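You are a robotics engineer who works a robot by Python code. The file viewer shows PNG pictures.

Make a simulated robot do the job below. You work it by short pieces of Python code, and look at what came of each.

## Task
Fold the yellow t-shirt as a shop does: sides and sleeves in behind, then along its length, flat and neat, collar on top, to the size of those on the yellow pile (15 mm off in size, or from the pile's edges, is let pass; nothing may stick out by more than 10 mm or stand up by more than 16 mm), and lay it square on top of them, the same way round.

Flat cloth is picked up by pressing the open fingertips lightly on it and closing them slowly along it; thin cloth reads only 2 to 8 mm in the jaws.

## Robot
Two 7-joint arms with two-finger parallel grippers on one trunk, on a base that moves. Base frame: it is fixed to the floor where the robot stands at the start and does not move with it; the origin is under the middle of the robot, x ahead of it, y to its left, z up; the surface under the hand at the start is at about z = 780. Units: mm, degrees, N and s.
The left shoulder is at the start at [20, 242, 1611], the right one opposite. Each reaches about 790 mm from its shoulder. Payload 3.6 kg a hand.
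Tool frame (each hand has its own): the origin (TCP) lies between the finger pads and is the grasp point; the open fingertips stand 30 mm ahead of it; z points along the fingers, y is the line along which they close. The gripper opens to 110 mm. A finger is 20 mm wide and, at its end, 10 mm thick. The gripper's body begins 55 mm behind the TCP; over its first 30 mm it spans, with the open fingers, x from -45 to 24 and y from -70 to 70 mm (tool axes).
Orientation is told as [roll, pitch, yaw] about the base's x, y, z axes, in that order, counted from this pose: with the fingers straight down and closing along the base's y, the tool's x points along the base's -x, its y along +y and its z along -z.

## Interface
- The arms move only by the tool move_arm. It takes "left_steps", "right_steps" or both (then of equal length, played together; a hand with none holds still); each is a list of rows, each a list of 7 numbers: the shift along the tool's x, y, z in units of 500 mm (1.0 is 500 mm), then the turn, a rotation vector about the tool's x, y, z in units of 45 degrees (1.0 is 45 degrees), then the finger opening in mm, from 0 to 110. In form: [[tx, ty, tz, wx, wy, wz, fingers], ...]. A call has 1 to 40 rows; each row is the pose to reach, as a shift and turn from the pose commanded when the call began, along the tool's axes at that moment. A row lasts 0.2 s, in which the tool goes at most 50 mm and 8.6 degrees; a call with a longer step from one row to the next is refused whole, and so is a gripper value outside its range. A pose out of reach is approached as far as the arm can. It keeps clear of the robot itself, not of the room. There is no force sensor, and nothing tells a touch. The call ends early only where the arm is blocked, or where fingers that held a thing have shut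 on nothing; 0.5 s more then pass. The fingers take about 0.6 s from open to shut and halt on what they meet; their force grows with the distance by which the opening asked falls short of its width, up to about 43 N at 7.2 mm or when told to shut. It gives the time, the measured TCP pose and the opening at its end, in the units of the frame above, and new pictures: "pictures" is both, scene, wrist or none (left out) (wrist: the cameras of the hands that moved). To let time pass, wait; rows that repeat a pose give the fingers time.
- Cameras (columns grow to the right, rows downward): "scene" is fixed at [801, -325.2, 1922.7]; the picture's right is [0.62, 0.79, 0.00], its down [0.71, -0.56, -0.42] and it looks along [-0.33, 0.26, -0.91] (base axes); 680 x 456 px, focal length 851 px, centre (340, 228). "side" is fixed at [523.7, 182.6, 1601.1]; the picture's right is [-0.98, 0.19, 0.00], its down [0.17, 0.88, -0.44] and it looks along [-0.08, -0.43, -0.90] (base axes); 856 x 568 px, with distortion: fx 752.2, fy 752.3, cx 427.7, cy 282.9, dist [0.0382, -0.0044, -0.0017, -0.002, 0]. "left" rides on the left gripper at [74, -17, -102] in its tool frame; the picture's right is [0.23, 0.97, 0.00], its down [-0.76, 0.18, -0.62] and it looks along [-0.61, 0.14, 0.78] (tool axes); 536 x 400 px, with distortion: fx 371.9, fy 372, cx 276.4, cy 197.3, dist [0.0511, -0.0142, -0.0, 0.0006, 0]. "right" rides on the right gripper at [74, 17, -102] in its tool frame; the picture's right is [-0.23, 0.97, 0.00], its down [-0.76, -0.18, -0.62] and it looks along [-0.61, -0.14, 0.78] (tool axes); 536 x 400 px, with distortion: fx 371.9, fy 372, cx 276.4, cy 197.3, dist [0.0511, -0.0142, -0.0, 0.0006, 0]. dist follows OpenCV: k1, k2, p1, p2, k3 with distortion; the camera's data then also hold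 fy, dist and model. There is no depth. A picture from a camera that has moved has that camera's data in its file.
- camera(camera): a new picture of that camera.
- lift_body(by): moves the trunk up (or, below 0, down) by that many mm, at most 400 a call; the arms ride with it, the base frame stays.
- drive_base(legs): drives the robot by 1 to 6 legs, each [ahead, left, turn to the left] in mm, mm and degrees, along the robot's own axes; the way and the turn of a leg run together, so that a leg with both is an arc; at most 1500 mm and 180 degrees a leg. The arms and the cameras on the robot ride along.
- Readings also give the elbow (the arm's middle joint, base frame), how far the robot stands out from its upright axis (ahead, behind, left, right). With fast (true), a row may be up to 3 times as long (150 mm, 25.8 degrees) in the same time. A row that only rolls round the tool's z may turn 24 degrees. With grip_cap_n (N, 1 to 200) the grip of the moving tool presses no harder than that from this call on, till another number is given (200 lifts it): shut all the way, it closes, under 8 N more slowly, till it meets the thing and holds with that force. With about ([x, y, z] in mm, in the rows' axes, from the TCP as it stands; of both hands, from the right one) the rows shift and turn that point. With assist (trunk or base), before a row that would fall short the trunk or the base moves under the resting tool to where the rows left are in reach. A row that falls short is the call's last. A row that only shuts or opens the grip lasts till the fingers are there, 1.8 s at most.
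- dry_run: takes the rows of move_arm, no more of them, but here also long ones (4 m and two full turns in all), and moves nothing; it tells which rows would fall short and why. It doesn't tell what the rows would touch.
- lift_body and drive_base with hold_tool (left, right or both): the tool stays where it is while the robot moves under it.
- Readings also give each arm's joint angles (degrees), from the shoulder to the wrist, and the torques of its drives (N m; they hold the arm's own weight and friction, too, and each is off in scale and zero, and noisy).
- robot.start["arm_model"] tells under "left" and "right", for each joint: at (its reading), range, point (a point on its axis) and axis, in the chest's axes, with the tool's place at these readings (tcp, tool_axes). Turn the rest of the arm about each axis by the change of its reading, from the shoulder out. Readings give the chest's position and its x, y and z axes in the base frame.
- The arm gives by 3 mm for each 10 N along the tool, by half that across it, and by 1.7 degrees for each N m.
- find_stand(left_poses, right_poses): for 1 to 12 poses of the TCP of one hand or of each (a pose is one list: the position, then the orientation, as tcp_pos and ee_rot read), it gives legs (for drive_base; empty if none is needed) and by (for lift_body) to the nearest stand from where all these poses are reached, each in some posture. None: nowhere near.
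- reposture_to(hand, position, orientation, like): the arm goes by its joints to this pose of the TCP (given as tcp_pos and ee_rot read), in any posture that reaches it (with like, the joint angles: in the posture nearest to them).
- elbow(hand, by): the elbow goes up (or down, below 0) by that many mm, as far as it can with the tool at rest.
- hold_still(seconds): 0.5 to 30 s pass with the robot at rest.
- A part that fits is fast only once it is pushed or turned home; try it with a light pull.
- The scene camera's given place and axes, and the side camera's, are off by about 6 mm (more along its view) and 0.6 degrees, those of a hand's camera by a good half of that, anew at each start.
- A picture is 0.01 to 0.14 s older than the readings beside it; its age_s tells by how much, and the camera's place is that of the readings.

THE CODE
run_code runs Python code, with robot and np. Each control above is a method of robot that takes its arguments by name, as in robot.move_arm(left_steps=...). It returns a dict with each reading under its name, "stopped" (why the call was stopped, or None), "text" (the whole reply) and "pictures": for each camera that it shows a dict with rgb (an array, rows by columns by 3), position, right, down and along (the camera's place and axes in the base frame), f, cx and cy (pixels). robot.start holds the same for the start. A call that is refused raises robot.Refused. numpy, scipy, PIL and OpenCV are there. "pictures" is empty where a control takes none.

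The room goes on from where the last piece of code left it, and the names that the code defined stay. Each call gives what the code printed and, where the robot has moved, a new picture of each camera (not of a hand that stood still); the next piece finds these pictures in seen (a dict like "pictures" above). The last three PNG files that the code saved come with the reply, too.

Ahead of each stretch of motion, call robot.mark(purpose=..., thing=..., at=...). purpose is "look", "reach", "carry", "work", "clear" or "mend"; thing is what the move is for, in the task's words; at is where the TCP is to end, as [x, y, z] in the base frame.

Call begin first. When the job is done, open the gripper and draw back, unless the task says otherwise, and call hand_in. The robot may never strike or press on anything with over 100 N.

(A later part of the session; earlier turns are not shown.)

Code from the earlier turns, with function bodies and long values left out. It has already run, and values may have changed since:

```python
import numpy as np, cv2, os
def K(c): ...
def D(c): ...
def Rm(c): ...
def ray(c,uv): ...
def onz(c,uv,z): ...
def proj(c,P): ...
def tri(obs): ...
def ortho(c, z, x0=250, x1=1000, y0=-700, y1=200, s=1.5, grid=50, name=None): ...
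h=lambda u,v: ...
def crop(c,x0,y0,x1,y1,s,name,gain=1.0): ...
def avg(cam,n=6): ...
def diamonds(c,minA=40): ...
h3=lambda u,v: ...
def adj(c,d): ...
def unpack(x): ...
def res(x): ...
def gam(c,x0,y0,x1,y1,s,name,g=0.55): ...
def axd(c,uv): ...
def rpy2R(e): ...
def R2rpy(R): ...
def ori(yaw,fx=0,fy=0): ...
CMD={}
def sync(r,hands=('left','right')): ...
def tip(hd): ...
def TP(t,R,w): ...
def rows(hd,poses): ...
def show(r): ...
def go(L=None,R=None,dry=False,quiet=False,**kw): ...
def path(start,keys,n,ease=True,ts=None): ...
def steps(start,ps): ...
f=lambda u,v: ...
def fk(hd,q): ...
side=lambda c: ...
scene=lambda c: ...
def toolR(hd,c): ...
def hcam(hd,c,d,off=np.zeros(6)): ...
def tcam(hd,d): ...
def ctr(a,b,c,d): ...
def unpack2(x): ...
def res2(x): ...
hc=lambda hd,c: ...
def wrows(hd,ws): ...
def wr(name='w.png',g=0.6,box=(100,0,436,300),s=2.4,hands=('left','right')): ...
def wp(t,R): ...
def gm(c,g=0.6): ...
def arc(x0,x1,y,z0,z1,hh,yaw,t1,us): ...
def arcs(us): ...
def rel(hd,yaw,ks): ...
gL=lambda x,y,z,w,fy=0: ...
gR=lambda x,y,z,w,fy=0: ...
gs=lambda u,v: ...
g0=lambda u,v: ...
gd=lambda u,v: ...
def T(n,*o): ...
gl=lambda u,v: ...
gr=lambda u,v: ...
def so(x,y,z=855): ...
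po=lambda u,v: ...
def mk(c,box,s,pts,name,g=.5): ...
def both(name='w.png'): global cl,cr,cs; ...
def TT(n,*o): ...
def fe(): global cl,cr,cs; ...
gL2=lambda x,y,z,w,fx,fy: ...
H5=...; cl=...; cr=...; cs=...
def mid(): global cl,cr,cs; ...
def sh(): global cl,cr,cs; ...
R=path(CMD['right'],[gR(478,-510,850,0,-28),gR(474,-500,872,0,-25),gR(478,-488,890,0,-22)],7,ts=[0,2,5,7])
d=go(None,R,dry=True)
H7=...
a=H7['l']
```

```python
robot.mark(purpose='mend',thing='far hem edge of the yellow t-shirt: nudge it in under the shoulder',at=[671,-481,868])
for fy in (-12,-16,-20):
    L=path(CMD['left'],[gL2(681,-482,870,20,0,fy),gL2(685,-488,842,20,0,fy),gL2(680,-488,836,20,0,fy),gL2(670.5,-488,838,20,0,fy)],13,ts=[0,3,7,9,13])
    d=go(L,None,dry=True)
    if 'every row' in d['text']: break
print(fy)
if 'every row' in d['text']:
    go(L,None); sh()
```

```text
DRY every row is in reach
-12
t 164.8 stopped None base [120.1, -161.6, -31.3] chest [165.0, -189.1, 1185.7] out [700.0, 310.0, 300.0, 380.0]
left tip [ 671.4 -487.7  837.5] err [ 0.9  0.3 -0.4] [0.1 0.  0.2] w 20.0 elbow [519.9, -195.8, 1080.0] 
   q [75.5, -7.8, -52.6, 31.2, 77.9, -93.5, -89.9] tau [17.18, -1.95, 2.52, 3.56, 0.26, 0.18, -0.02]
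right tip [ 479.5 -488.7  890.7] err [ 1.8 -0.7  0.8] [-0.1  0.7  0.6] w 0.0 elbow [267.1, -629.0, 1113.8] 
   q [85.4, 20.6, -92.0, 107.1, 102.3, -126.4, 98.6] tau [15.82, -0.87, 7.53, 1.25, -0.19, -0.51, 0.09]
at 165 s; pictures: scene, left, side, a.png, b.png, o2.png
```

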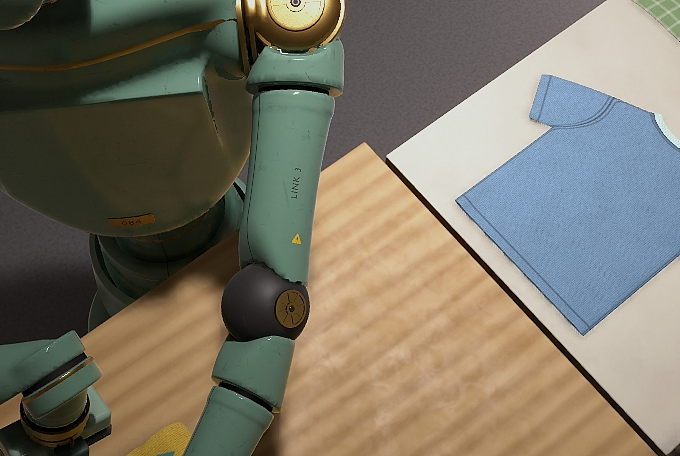

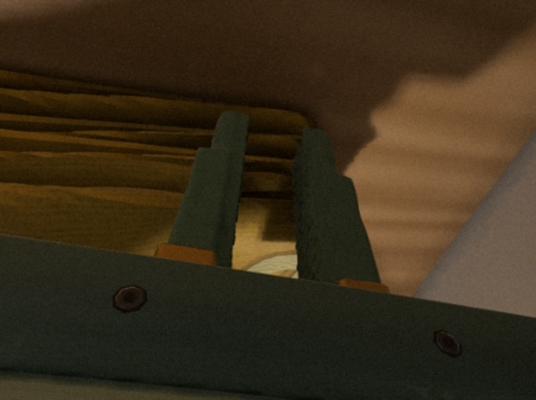

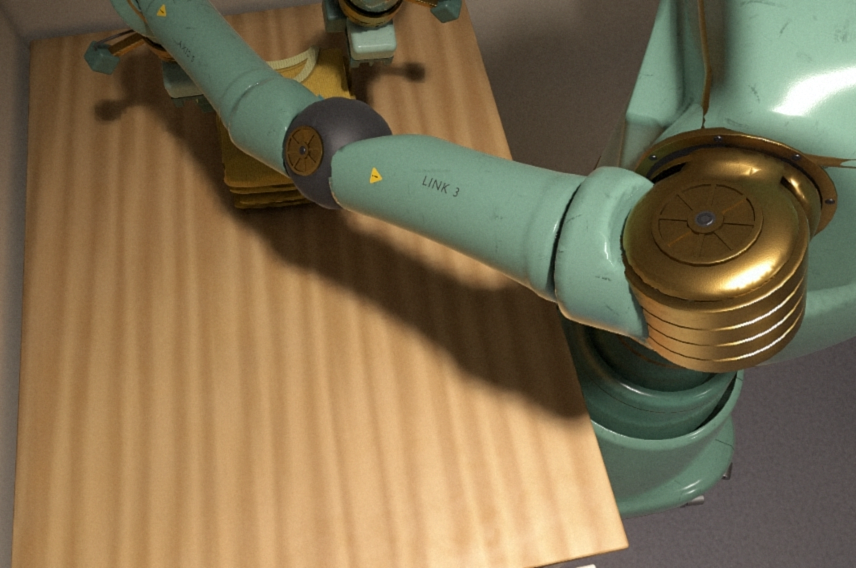

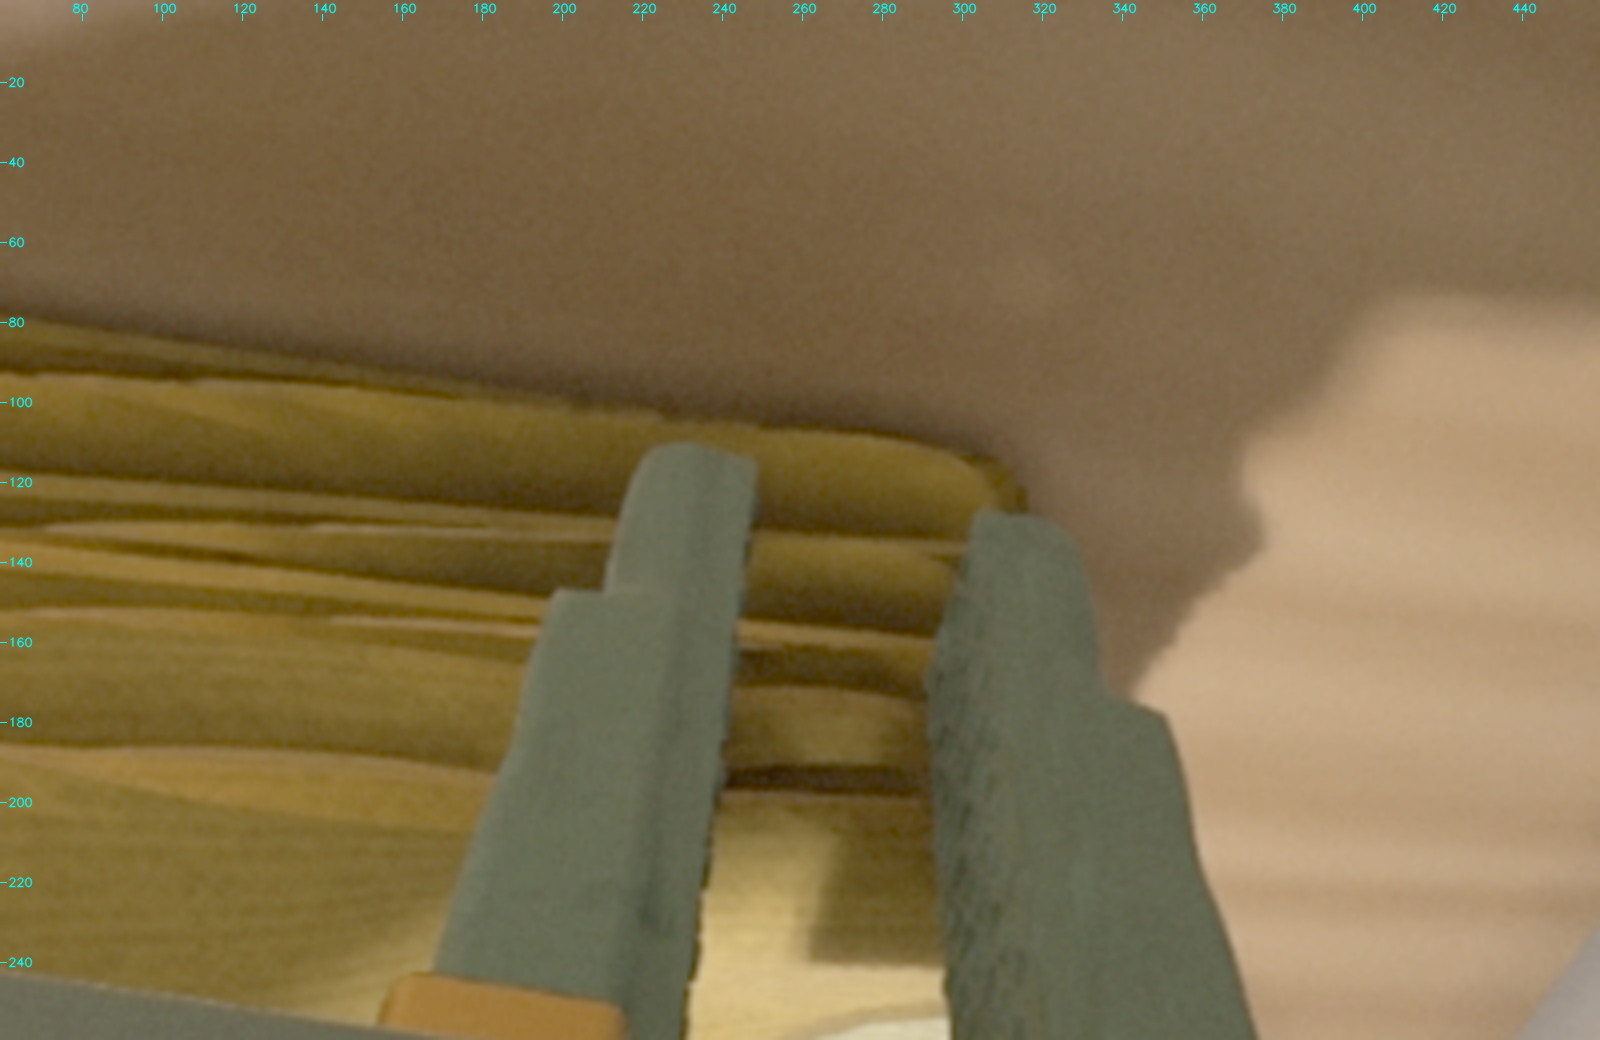

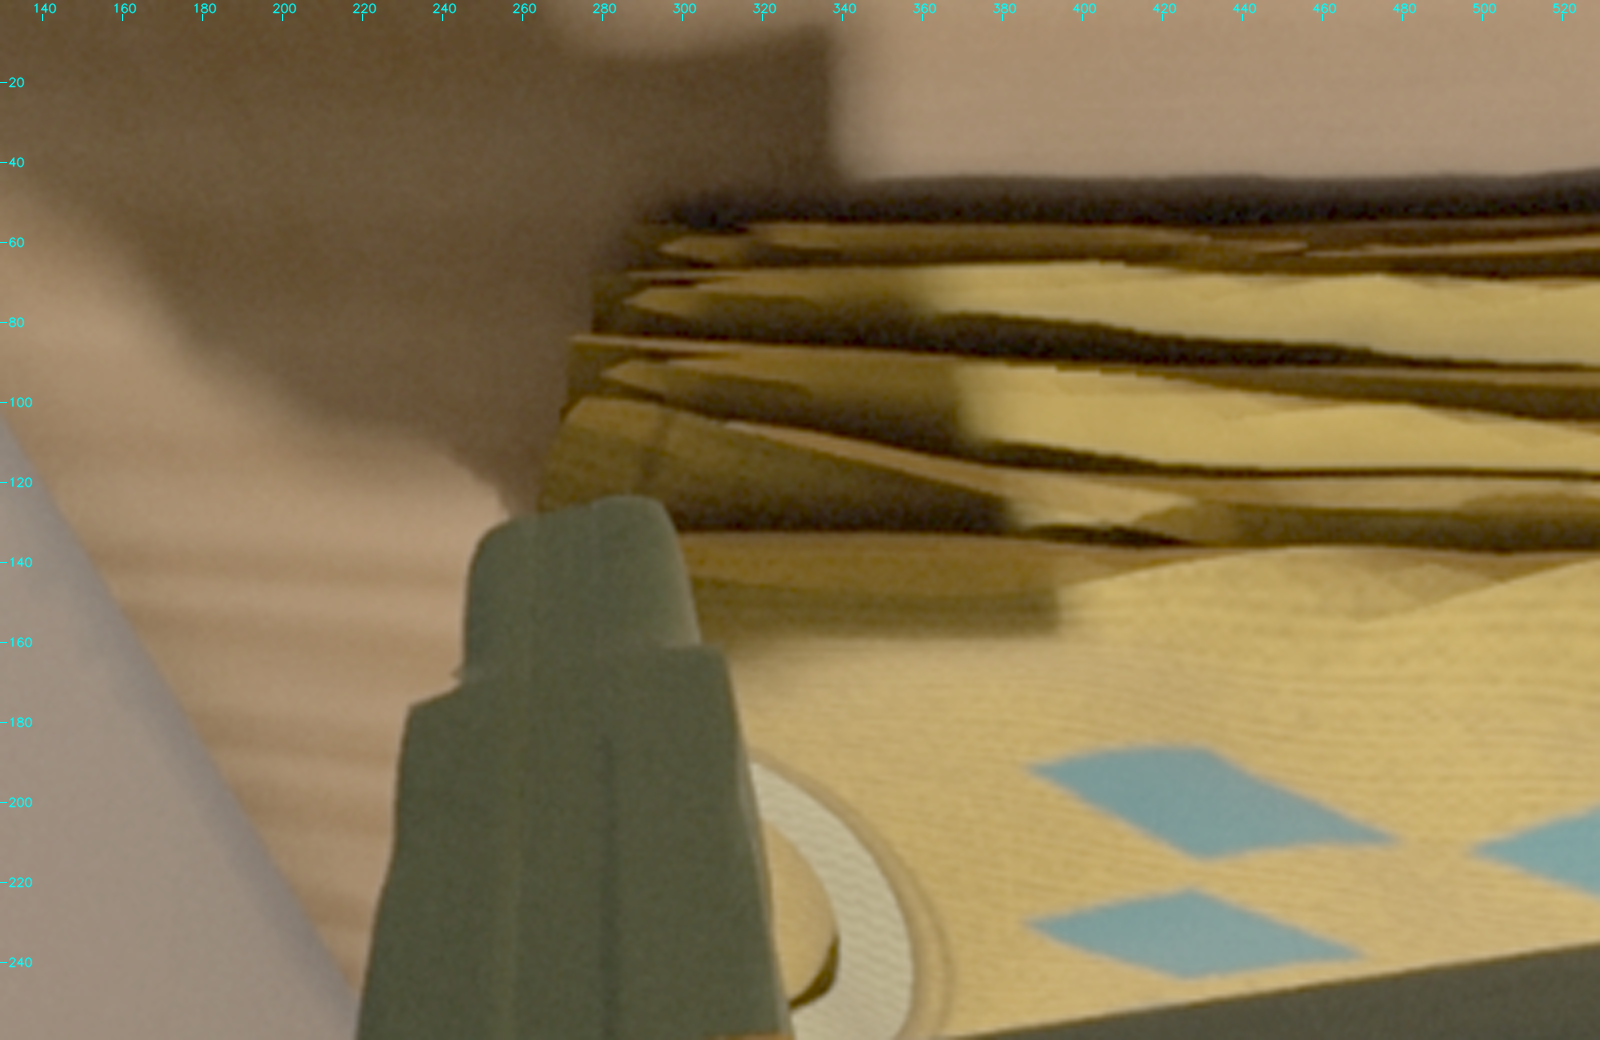

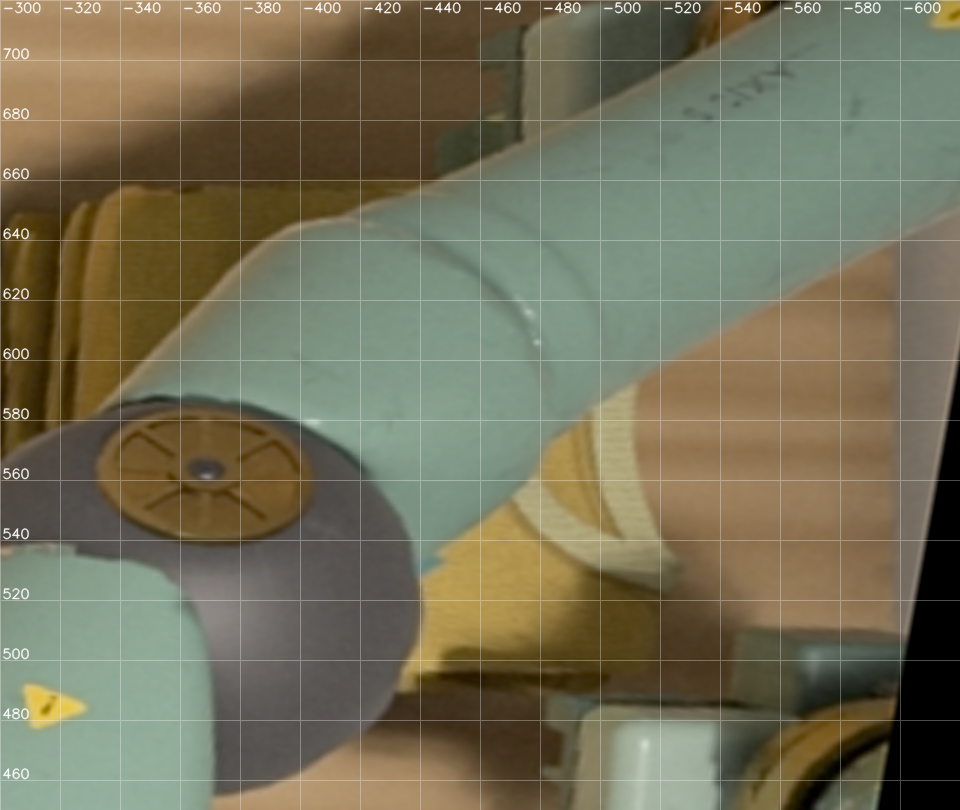

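```python
robot.mark(purpose='clear',thing='yellow t-shirt on the pile',at=[672,-452,925])
L=path(CMD['left'],[gL2(680,-487,840,20,0,-12),gL2(680,-478,868,24,0,-14),gL2(672,-460,896,44,0,-16)],8,ts=[0,2,5,8])
R=path(CMD['right'],[gR(482,-455,902,44,-22)],8)
d=go(L,R,dry=True)
if 'every row' in d['text']:
    go(L,R)
    cl=hc('left',avg('left',4)); cr=hc('right',avg('right',4)); cs=side(avg('side',4))
    H8=dict(l=cl,r=cr,s=cs)
    mk(cl,(0,0,420,260),3.8,{},'a.png'); mk(cr,(130,0,536,260),3.8,{},'b.png')
    ortho(gm(cs,.6),858,450,720,-620,-300,s=3,grid=20,name='o2.png')
```

```text
DRY every row is in reach
t 166.9 stopped None base [120.1, -161.6, -31.3] chest [165.1, -189.3, 1185.3] out [690.0, 310.0, 320.0, 350.0]
left tip [ 671.8 -459.3  895.3] err [-0.2  0.7 -0.7] [-0.   0.2  0.4] w 44.0 elbow [552.9, -138.9, 1058.2] 
   q [71.6, 4.2, -49.1, 58.6, 85.8, -108.0, -74.9] tau [17.26, -0.84, 3.95, 4.17, 0.18, 0.1, -0.1]
right tip [ 484.  -455.5  902.2] err [ 2.2 -0.5  0.2] [-0.2  0.6  0.6] w 44.0 elbow [289.1, -608.9, 1124.0] 
   q [87.8, 15.3, -93.0, 106.4, 107.0, -129.0, 104.7] tau [15.84, -0.17, 7.44, 0.98, -0.15, -0.46, 0.06]
at 167 s; pictures: scene, right, left, side, a.png, b.png, o2.png
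```

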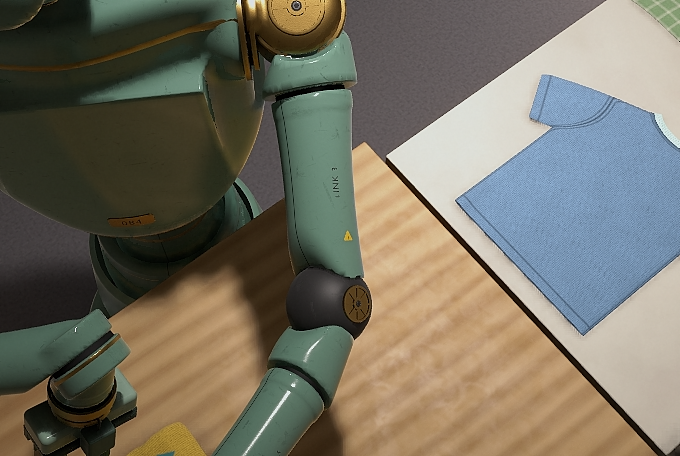

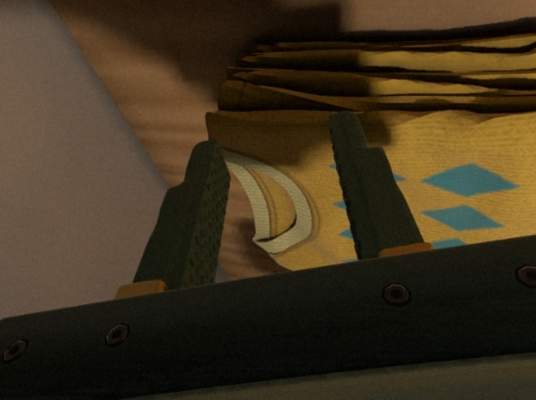

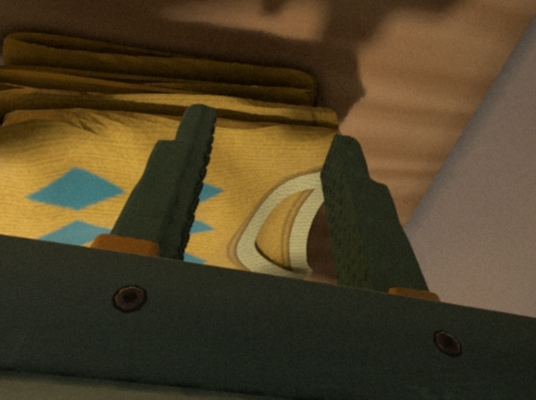

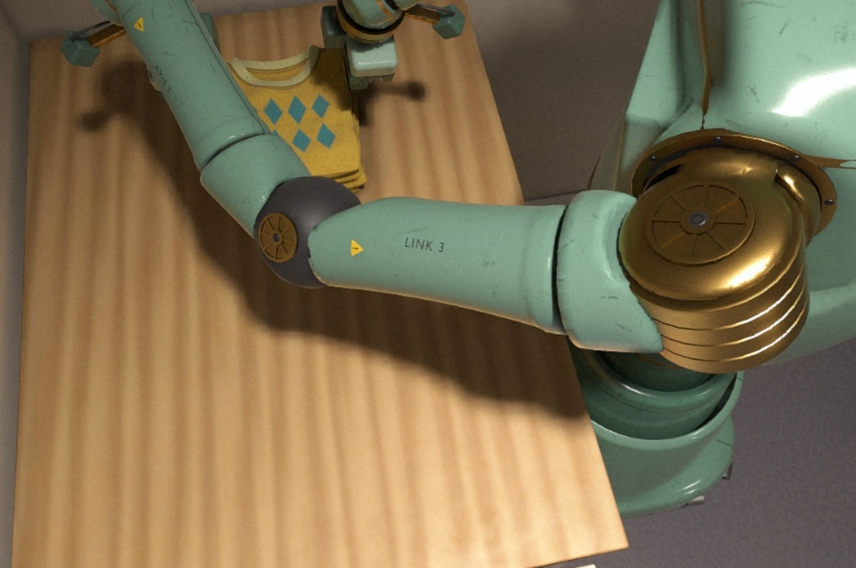

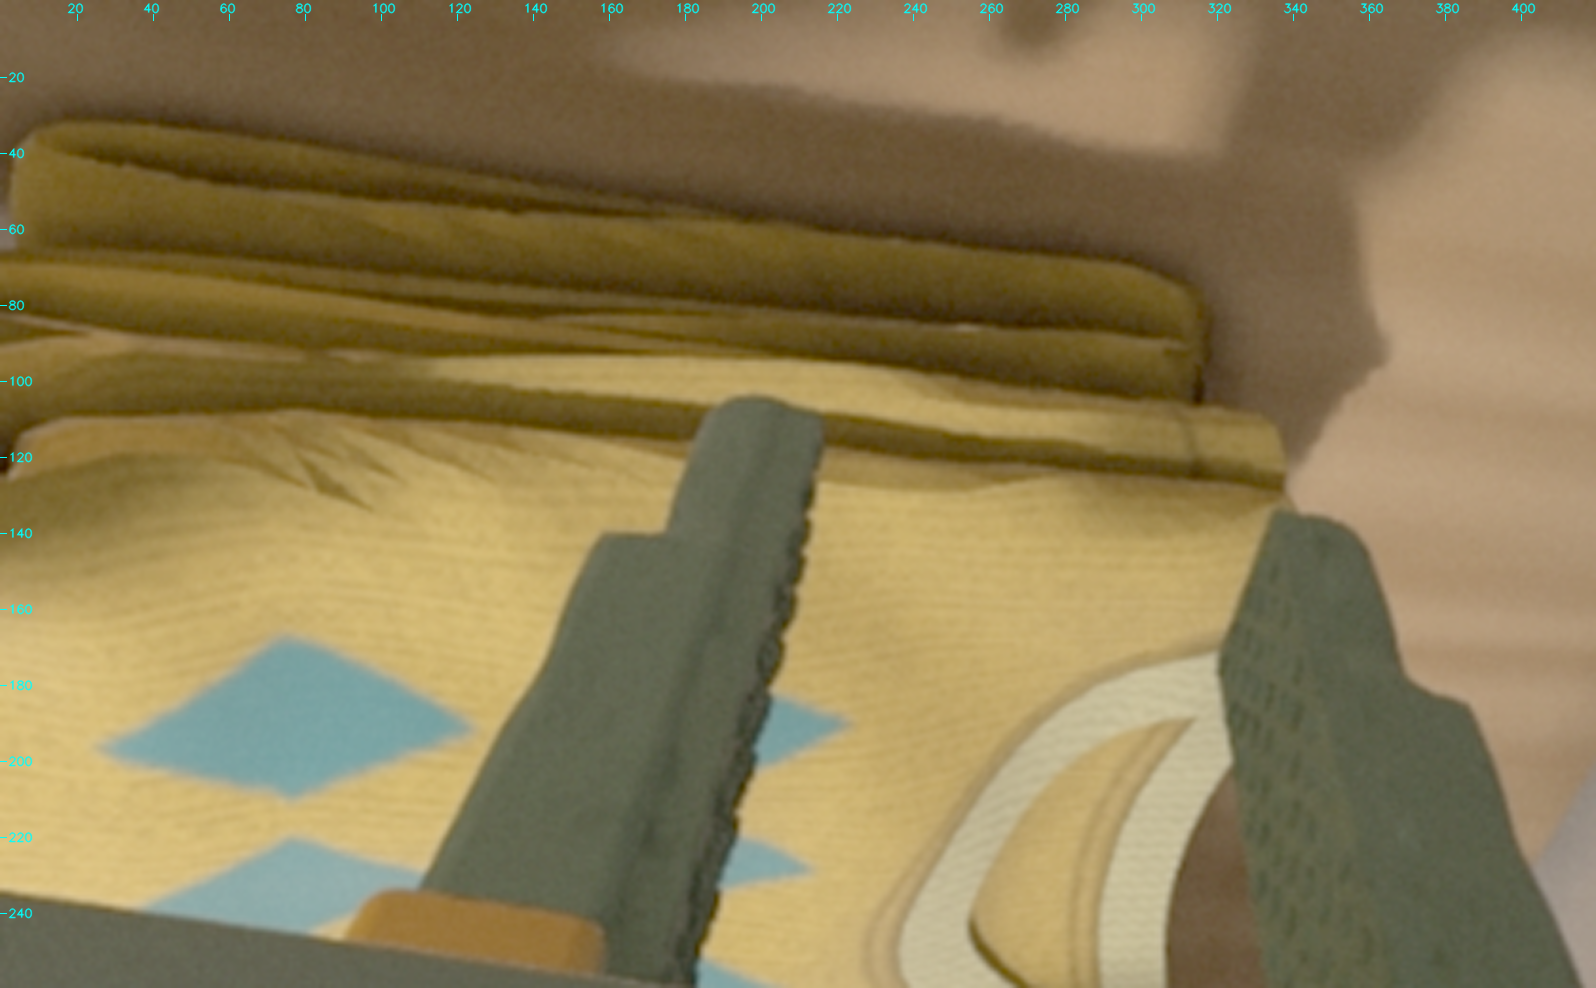

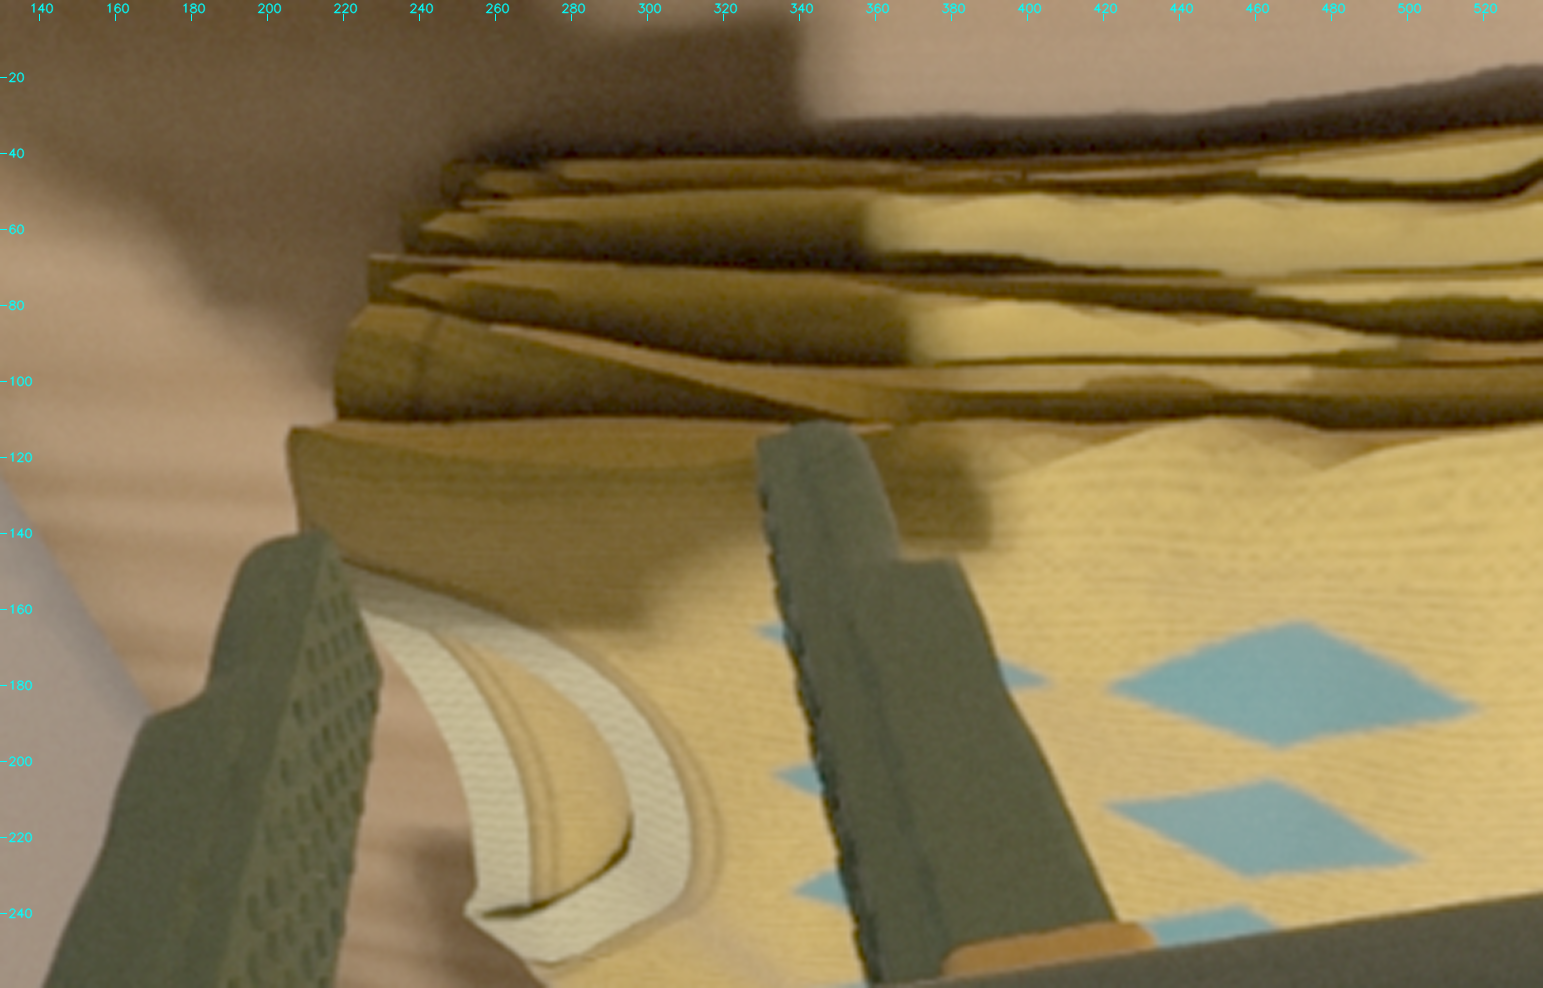

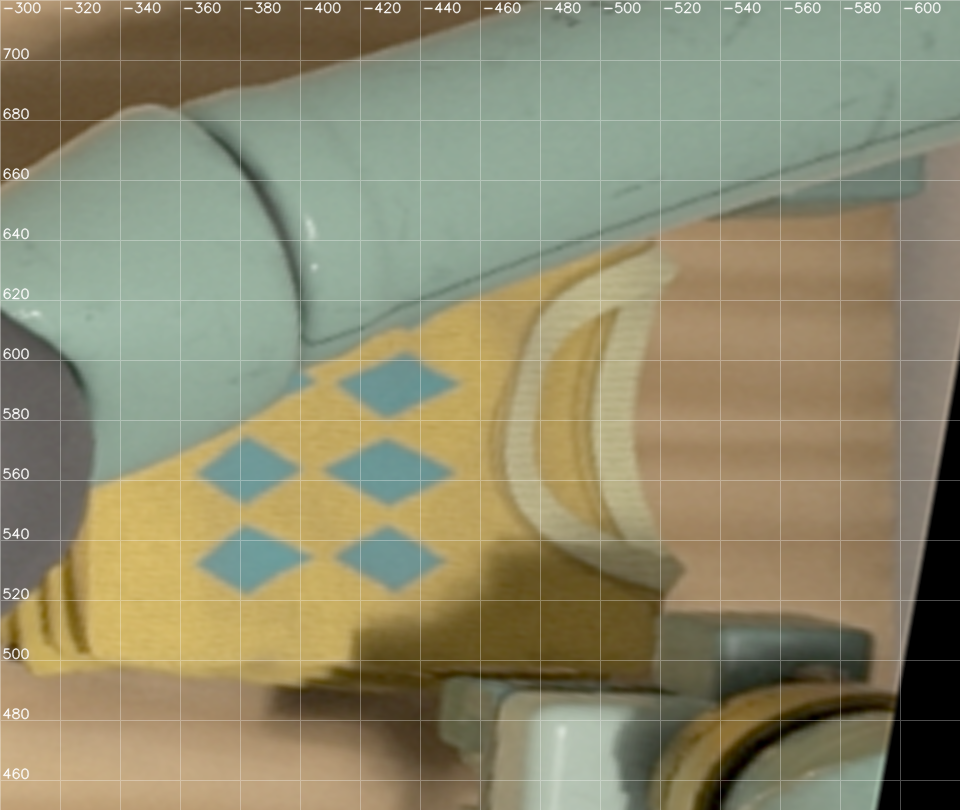

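```python
robot.mark(purpose='clear',thing='yellow t-shirt on the pile',at=[715,-240,985])
L=path(CMD['left'],[gL2(695,-380,925,70,0,-20),gL2(715,-255,958,90,0,-26)],10)
R=path(CMD['right'],[gR(462,-400,930,70,-24),gR(440,-320,960,90,-26)],10)
d=go(L,R,dry=True)
if 'every row' in d['text']:
    go(L,R)
    cl=hc('left',avg('left',4)); cr=hc('right',avg('right',4)); cs=side(avg('side',6))
    H9=dict(l=cl,r=cr,s=cs)
    mk(cl,(236,20,536,280),4.5,{},'a.png'); mk(cr,(0,20,320,280),4.5,{},'b.png')
    ortho(gm(cs,.6),858,450,720,-600,-280,s=4,grid=20,name='o2.png')
```

```text
DRY every row is in reach
t 169.4 stopped None base [120.1, -161.6, -31.3] chest [164.9, -189.0, 1186.0] out [600.0, 310.0, 520.0, 300.0]
left tip [ 714.7 -254.4  957.4] err [-0.4  0.6 -0.6] [ 0.  -0.1  0.3] w 90.0 elbow [578.2, 72.1, 1041.9] 
   q [57.8, 41.7, -34.5, 97.3, 108.1, -112.2, -75.4] tau [13.91, 4.13, 5.74, 2.31, 0.24, 0.21, -0.07]
right tip [ 440.3 -320.9  960.4] err [ 0.4 -1.   0.5] [0.2 0.6 0.5] w 89.0 elbow [352.9, -502.9, 1217.1] 
   q [105.7, -7.6, -99.7, 108.5, 129.3, -128.5, 129.5] tau [13.08, 1.3, 7.94, -0.66, -0.06, -0.45, 0.01]
at 169 s; pictures: scene, right, left, side, a.png, b.png, o2.png
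```

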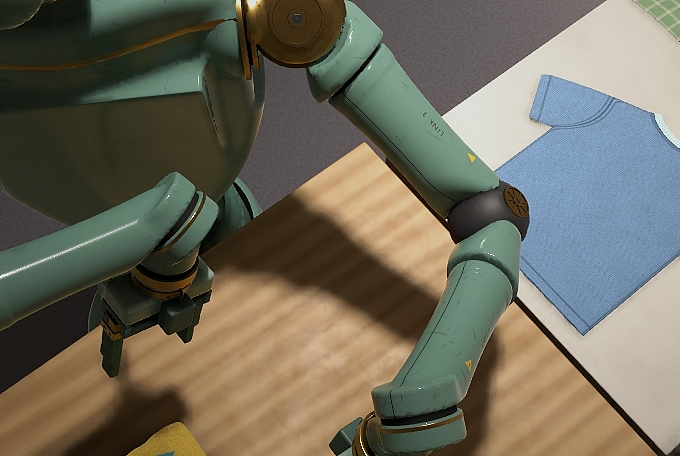

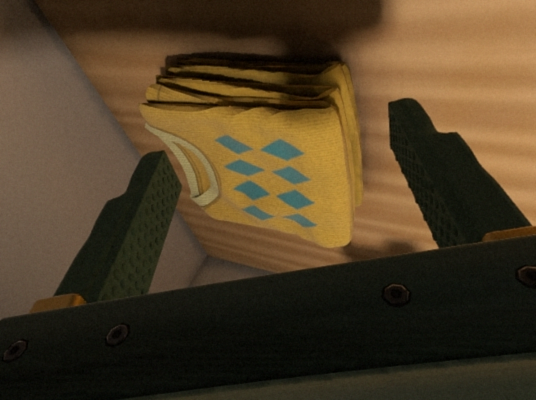

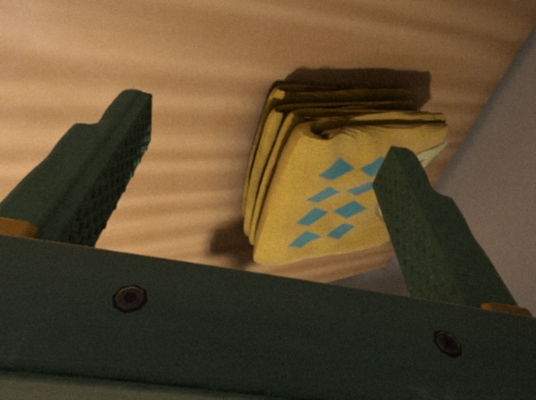

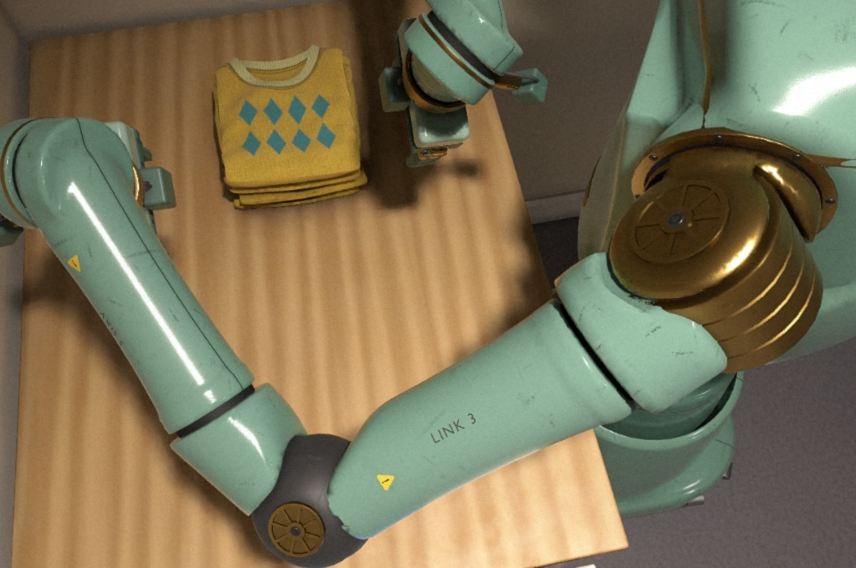

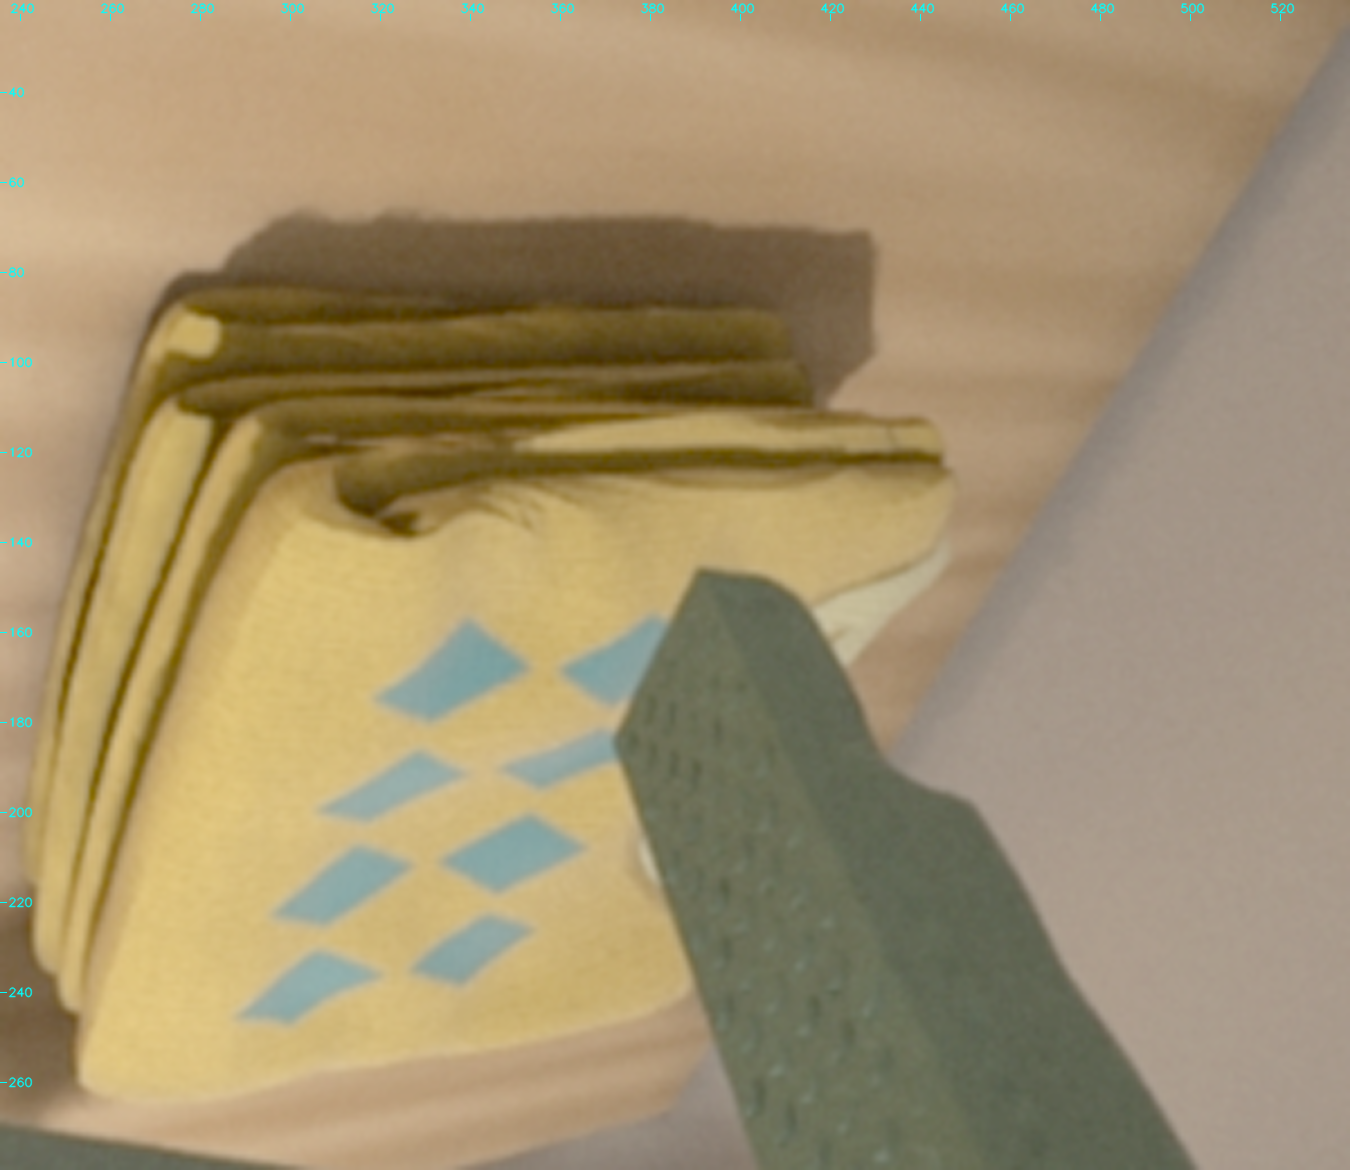

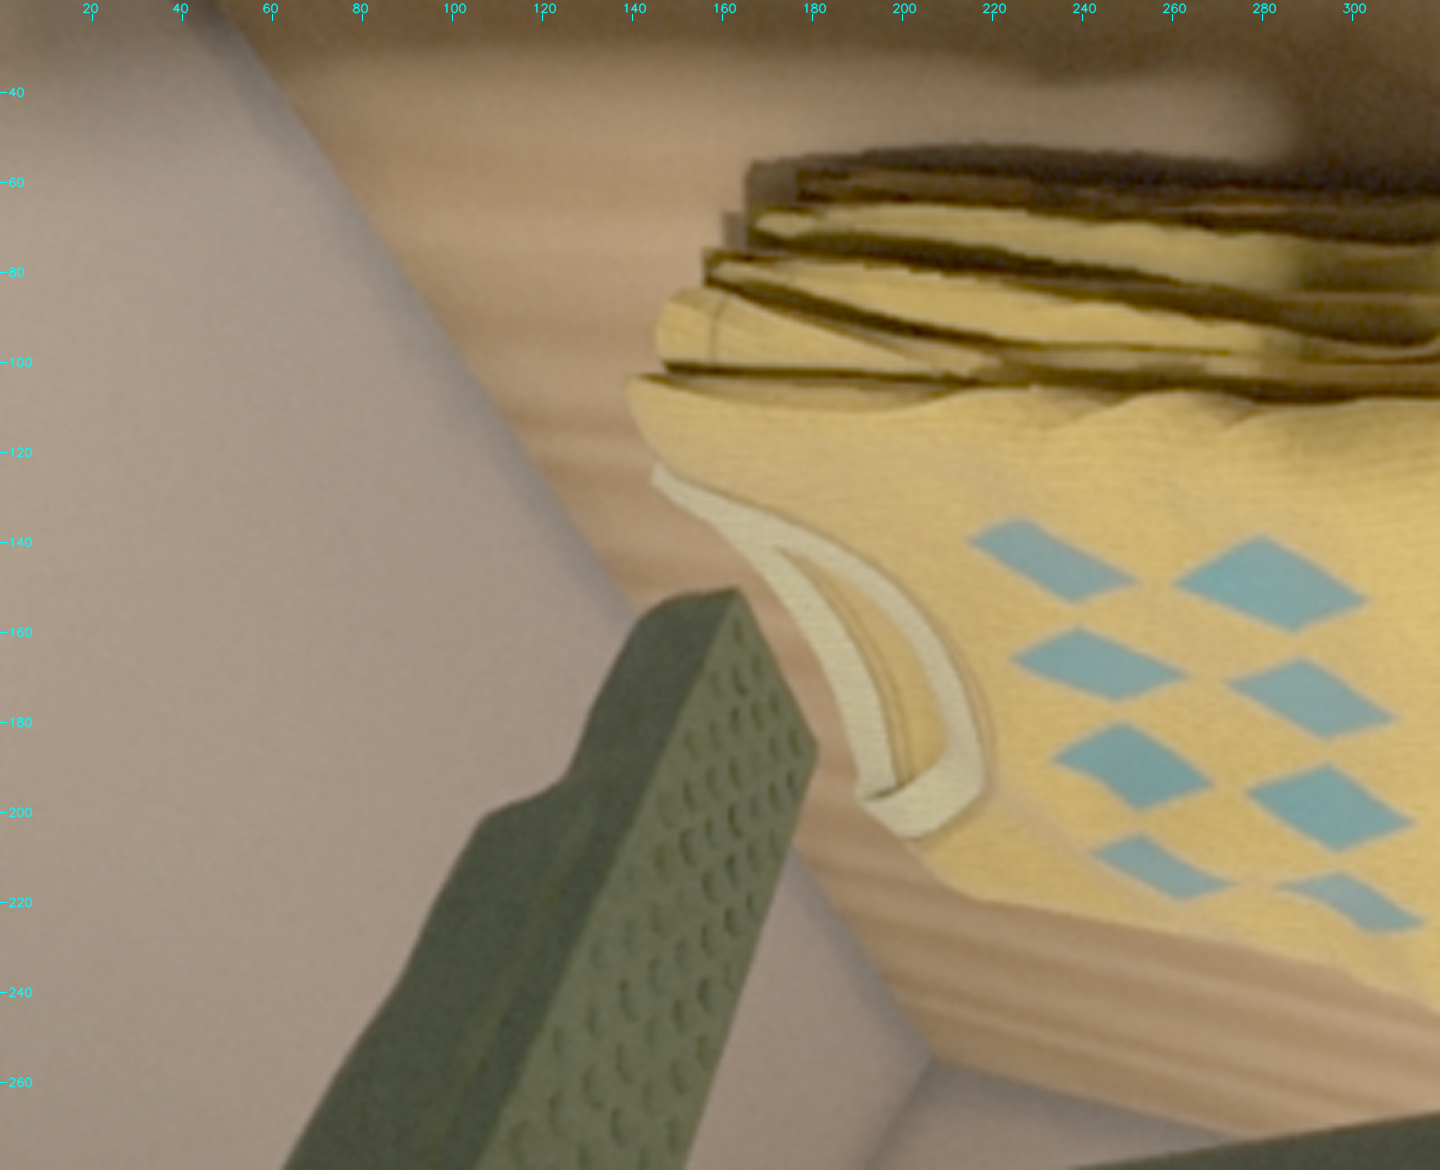

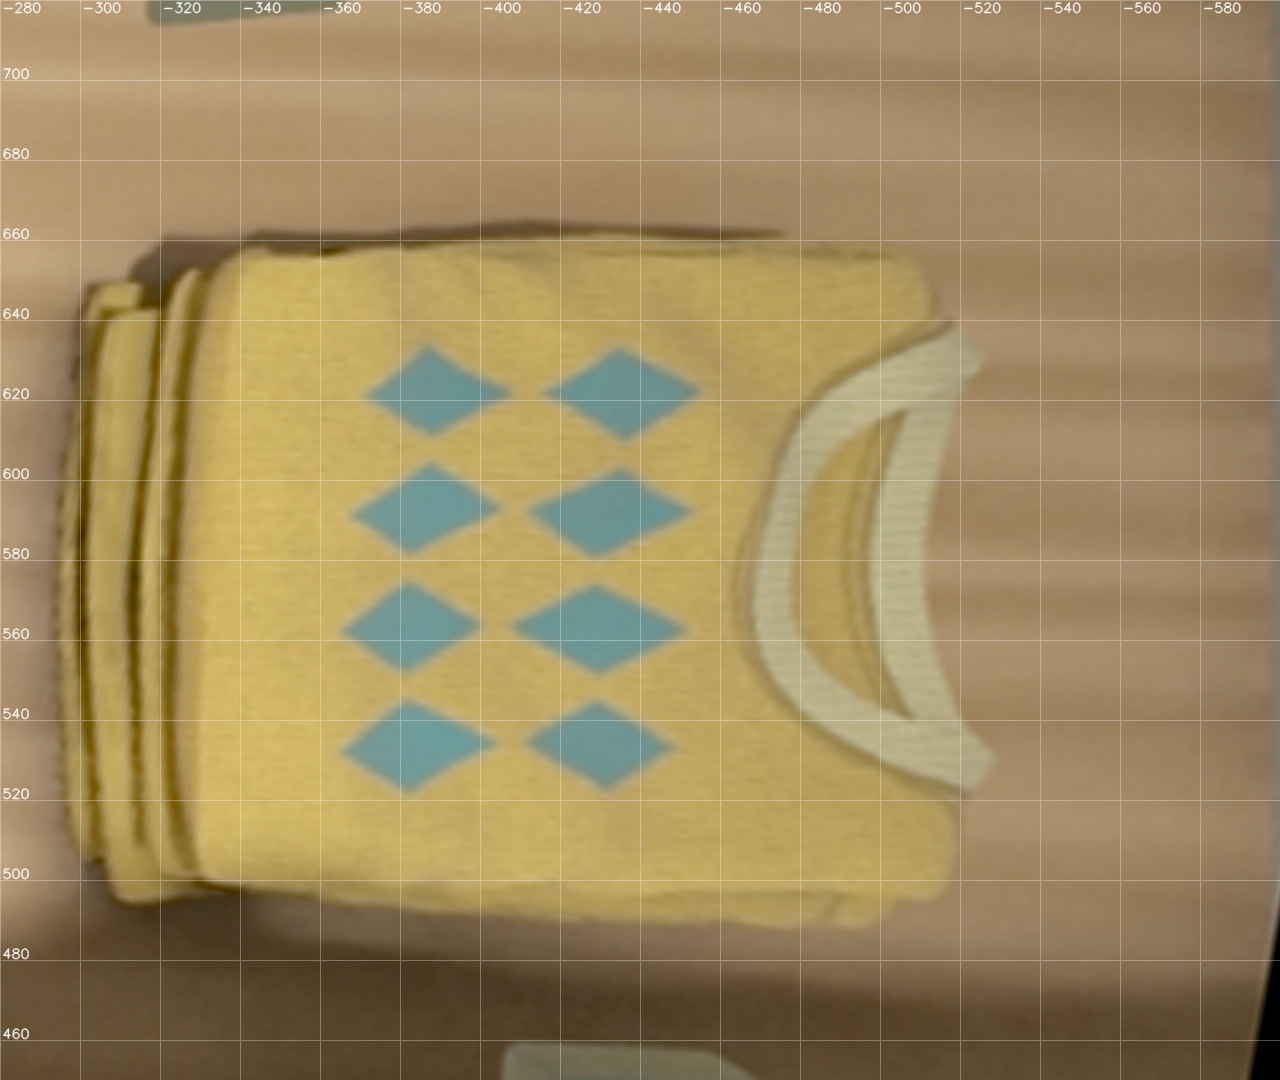

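```python
a,b,c,d_,s=H8['l'],H9['l'],H8['r'],H9['r'],H9['s']
def so(px,py): return tuple(proj(s,np.array([720-py/4,-280-px/4,858.])).ravel())
TT('far hem',(a,(335,111)),(b,(443,113.5)))
TT('far hem st',(a,(310,107)),(b,(433,113)))
TT('far sh',(b,(446,124)),(s,so(908,258)))
TT('near hem',(c,(225,80.5)),(d_,(149,84)))
TT('near hem st',(c,(245,81)),(d_,(160.5,86)))
TT('near sh',(c,(206.5,112)),(d_,(139.5,103)),(s,so(942,895)))
TT('pile1 hem near',(c,(227,67)),(d_,(156,75)))
TT('pile1 sh near',(c,(233,75)),(d_,(159,79)))
TT('near ct',(d_,(144,126)),(s,so(996,758)))
TT('far ct',(d_,(190,197)),(c,(252,239)),(s,so(985,358)))
for n,l,r,sp in [('d00bot',(287,246),(304,153),(338,751)),('d01bot',(296,223),(310,179),(339,630)),('d02bot',(305,200),(314,202),(347,515)),('d03bot',(318,174.5),(316,224),(362,397)),('d00top',(321,236),(260,149),(500,743)),('d01top',(327.5,212),(271,171),(483,625)),('d02top',(340,191.5),(276,195.5),(504,508)),('d03top',(353.5,167.5),(283,216.5),(515,394)),('d10top',(355,226),(214,139.5),(677,747)),('d11top',(366,207.5),(224,166),(688,629)),('d03far',(339.5,157),(303,226),(429,344))]:
    TT(n,(b,l),(d_,r),(s,so(*sp)))
TT('neck front',(d_,(218,190)),(s,so(765,480)))
mk(d_,(120,30,400,270),5,{},'b.png',g=.6)
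ortho(gm(s,.6),850,470,690,-380,-280,s=6,grid=10,name='o2.png')
```

```text
far hem [ 662.5 -513.4  843.3] [0.0, 0.0]
far hem st [ 663.7 -497.5  844.1] [0.1, 0.1]
far sh [ 656.4 -511.8  853.1] [0.1, 0.1]
near hem [ 482.9 -504.7  851.4] [0.6, 0.6]
near hem st [ 484.5 -493.3  850.7] [0.1, 0.1]
near sh [ 496.  -516.1  860.5] [1.5, 1.1, 2.2]
pile1 hem near [ 486.8 -515.1  830.6] [0.4, 0.4]
pile1 sh near [ 489.5 -510.7  833.7] [1.0, 1.0]
near ct [ 529.7 -539.4  850.6] [2.5, 2.5]
far ct [ 631.2 -534.4  852.7] [1.2, 1.0, 2.2]
d00bot [ 531.7 -362.5  864.3] [0.5, 2.1, 2.1]
d01bot [ 561.7 -363.9  863. ] [0.7, 1.9, 2.3]
d02bot [ 590.2 -365.   863.5] [0.6, 2.1, 2.0]
d03bot [ 619.5 -367.5  865.4] [0.6, 2.4, 2.0]
d00top [ 533.9 -403.7  862.2] [0.3, 1.7, 1.6]
d01top [ 563.4 -403.5  857.6] [0.3, 2.1, 2.0]
d02top [ 592.3 -405.1  861.2] [0.6, 1.8, 1.3]
d03top [ 621.2 -405.6  863.2] [0.3, 0.6, 0.8]
d10top [ 532.9 -452.9  856.8] [0.1, 2.0, 2.0]
d11top [ 562.4 -452.8  859.5] [0.5, 2.1, 1.6]
d03far [ 633.2 -386.3  861.6] [0.3, 1.3, 1.4]
neck front [ 599.5 -474.3  859.4] [3.2, 3.2]
at 169 s; pictures: b.png, o2.png
```

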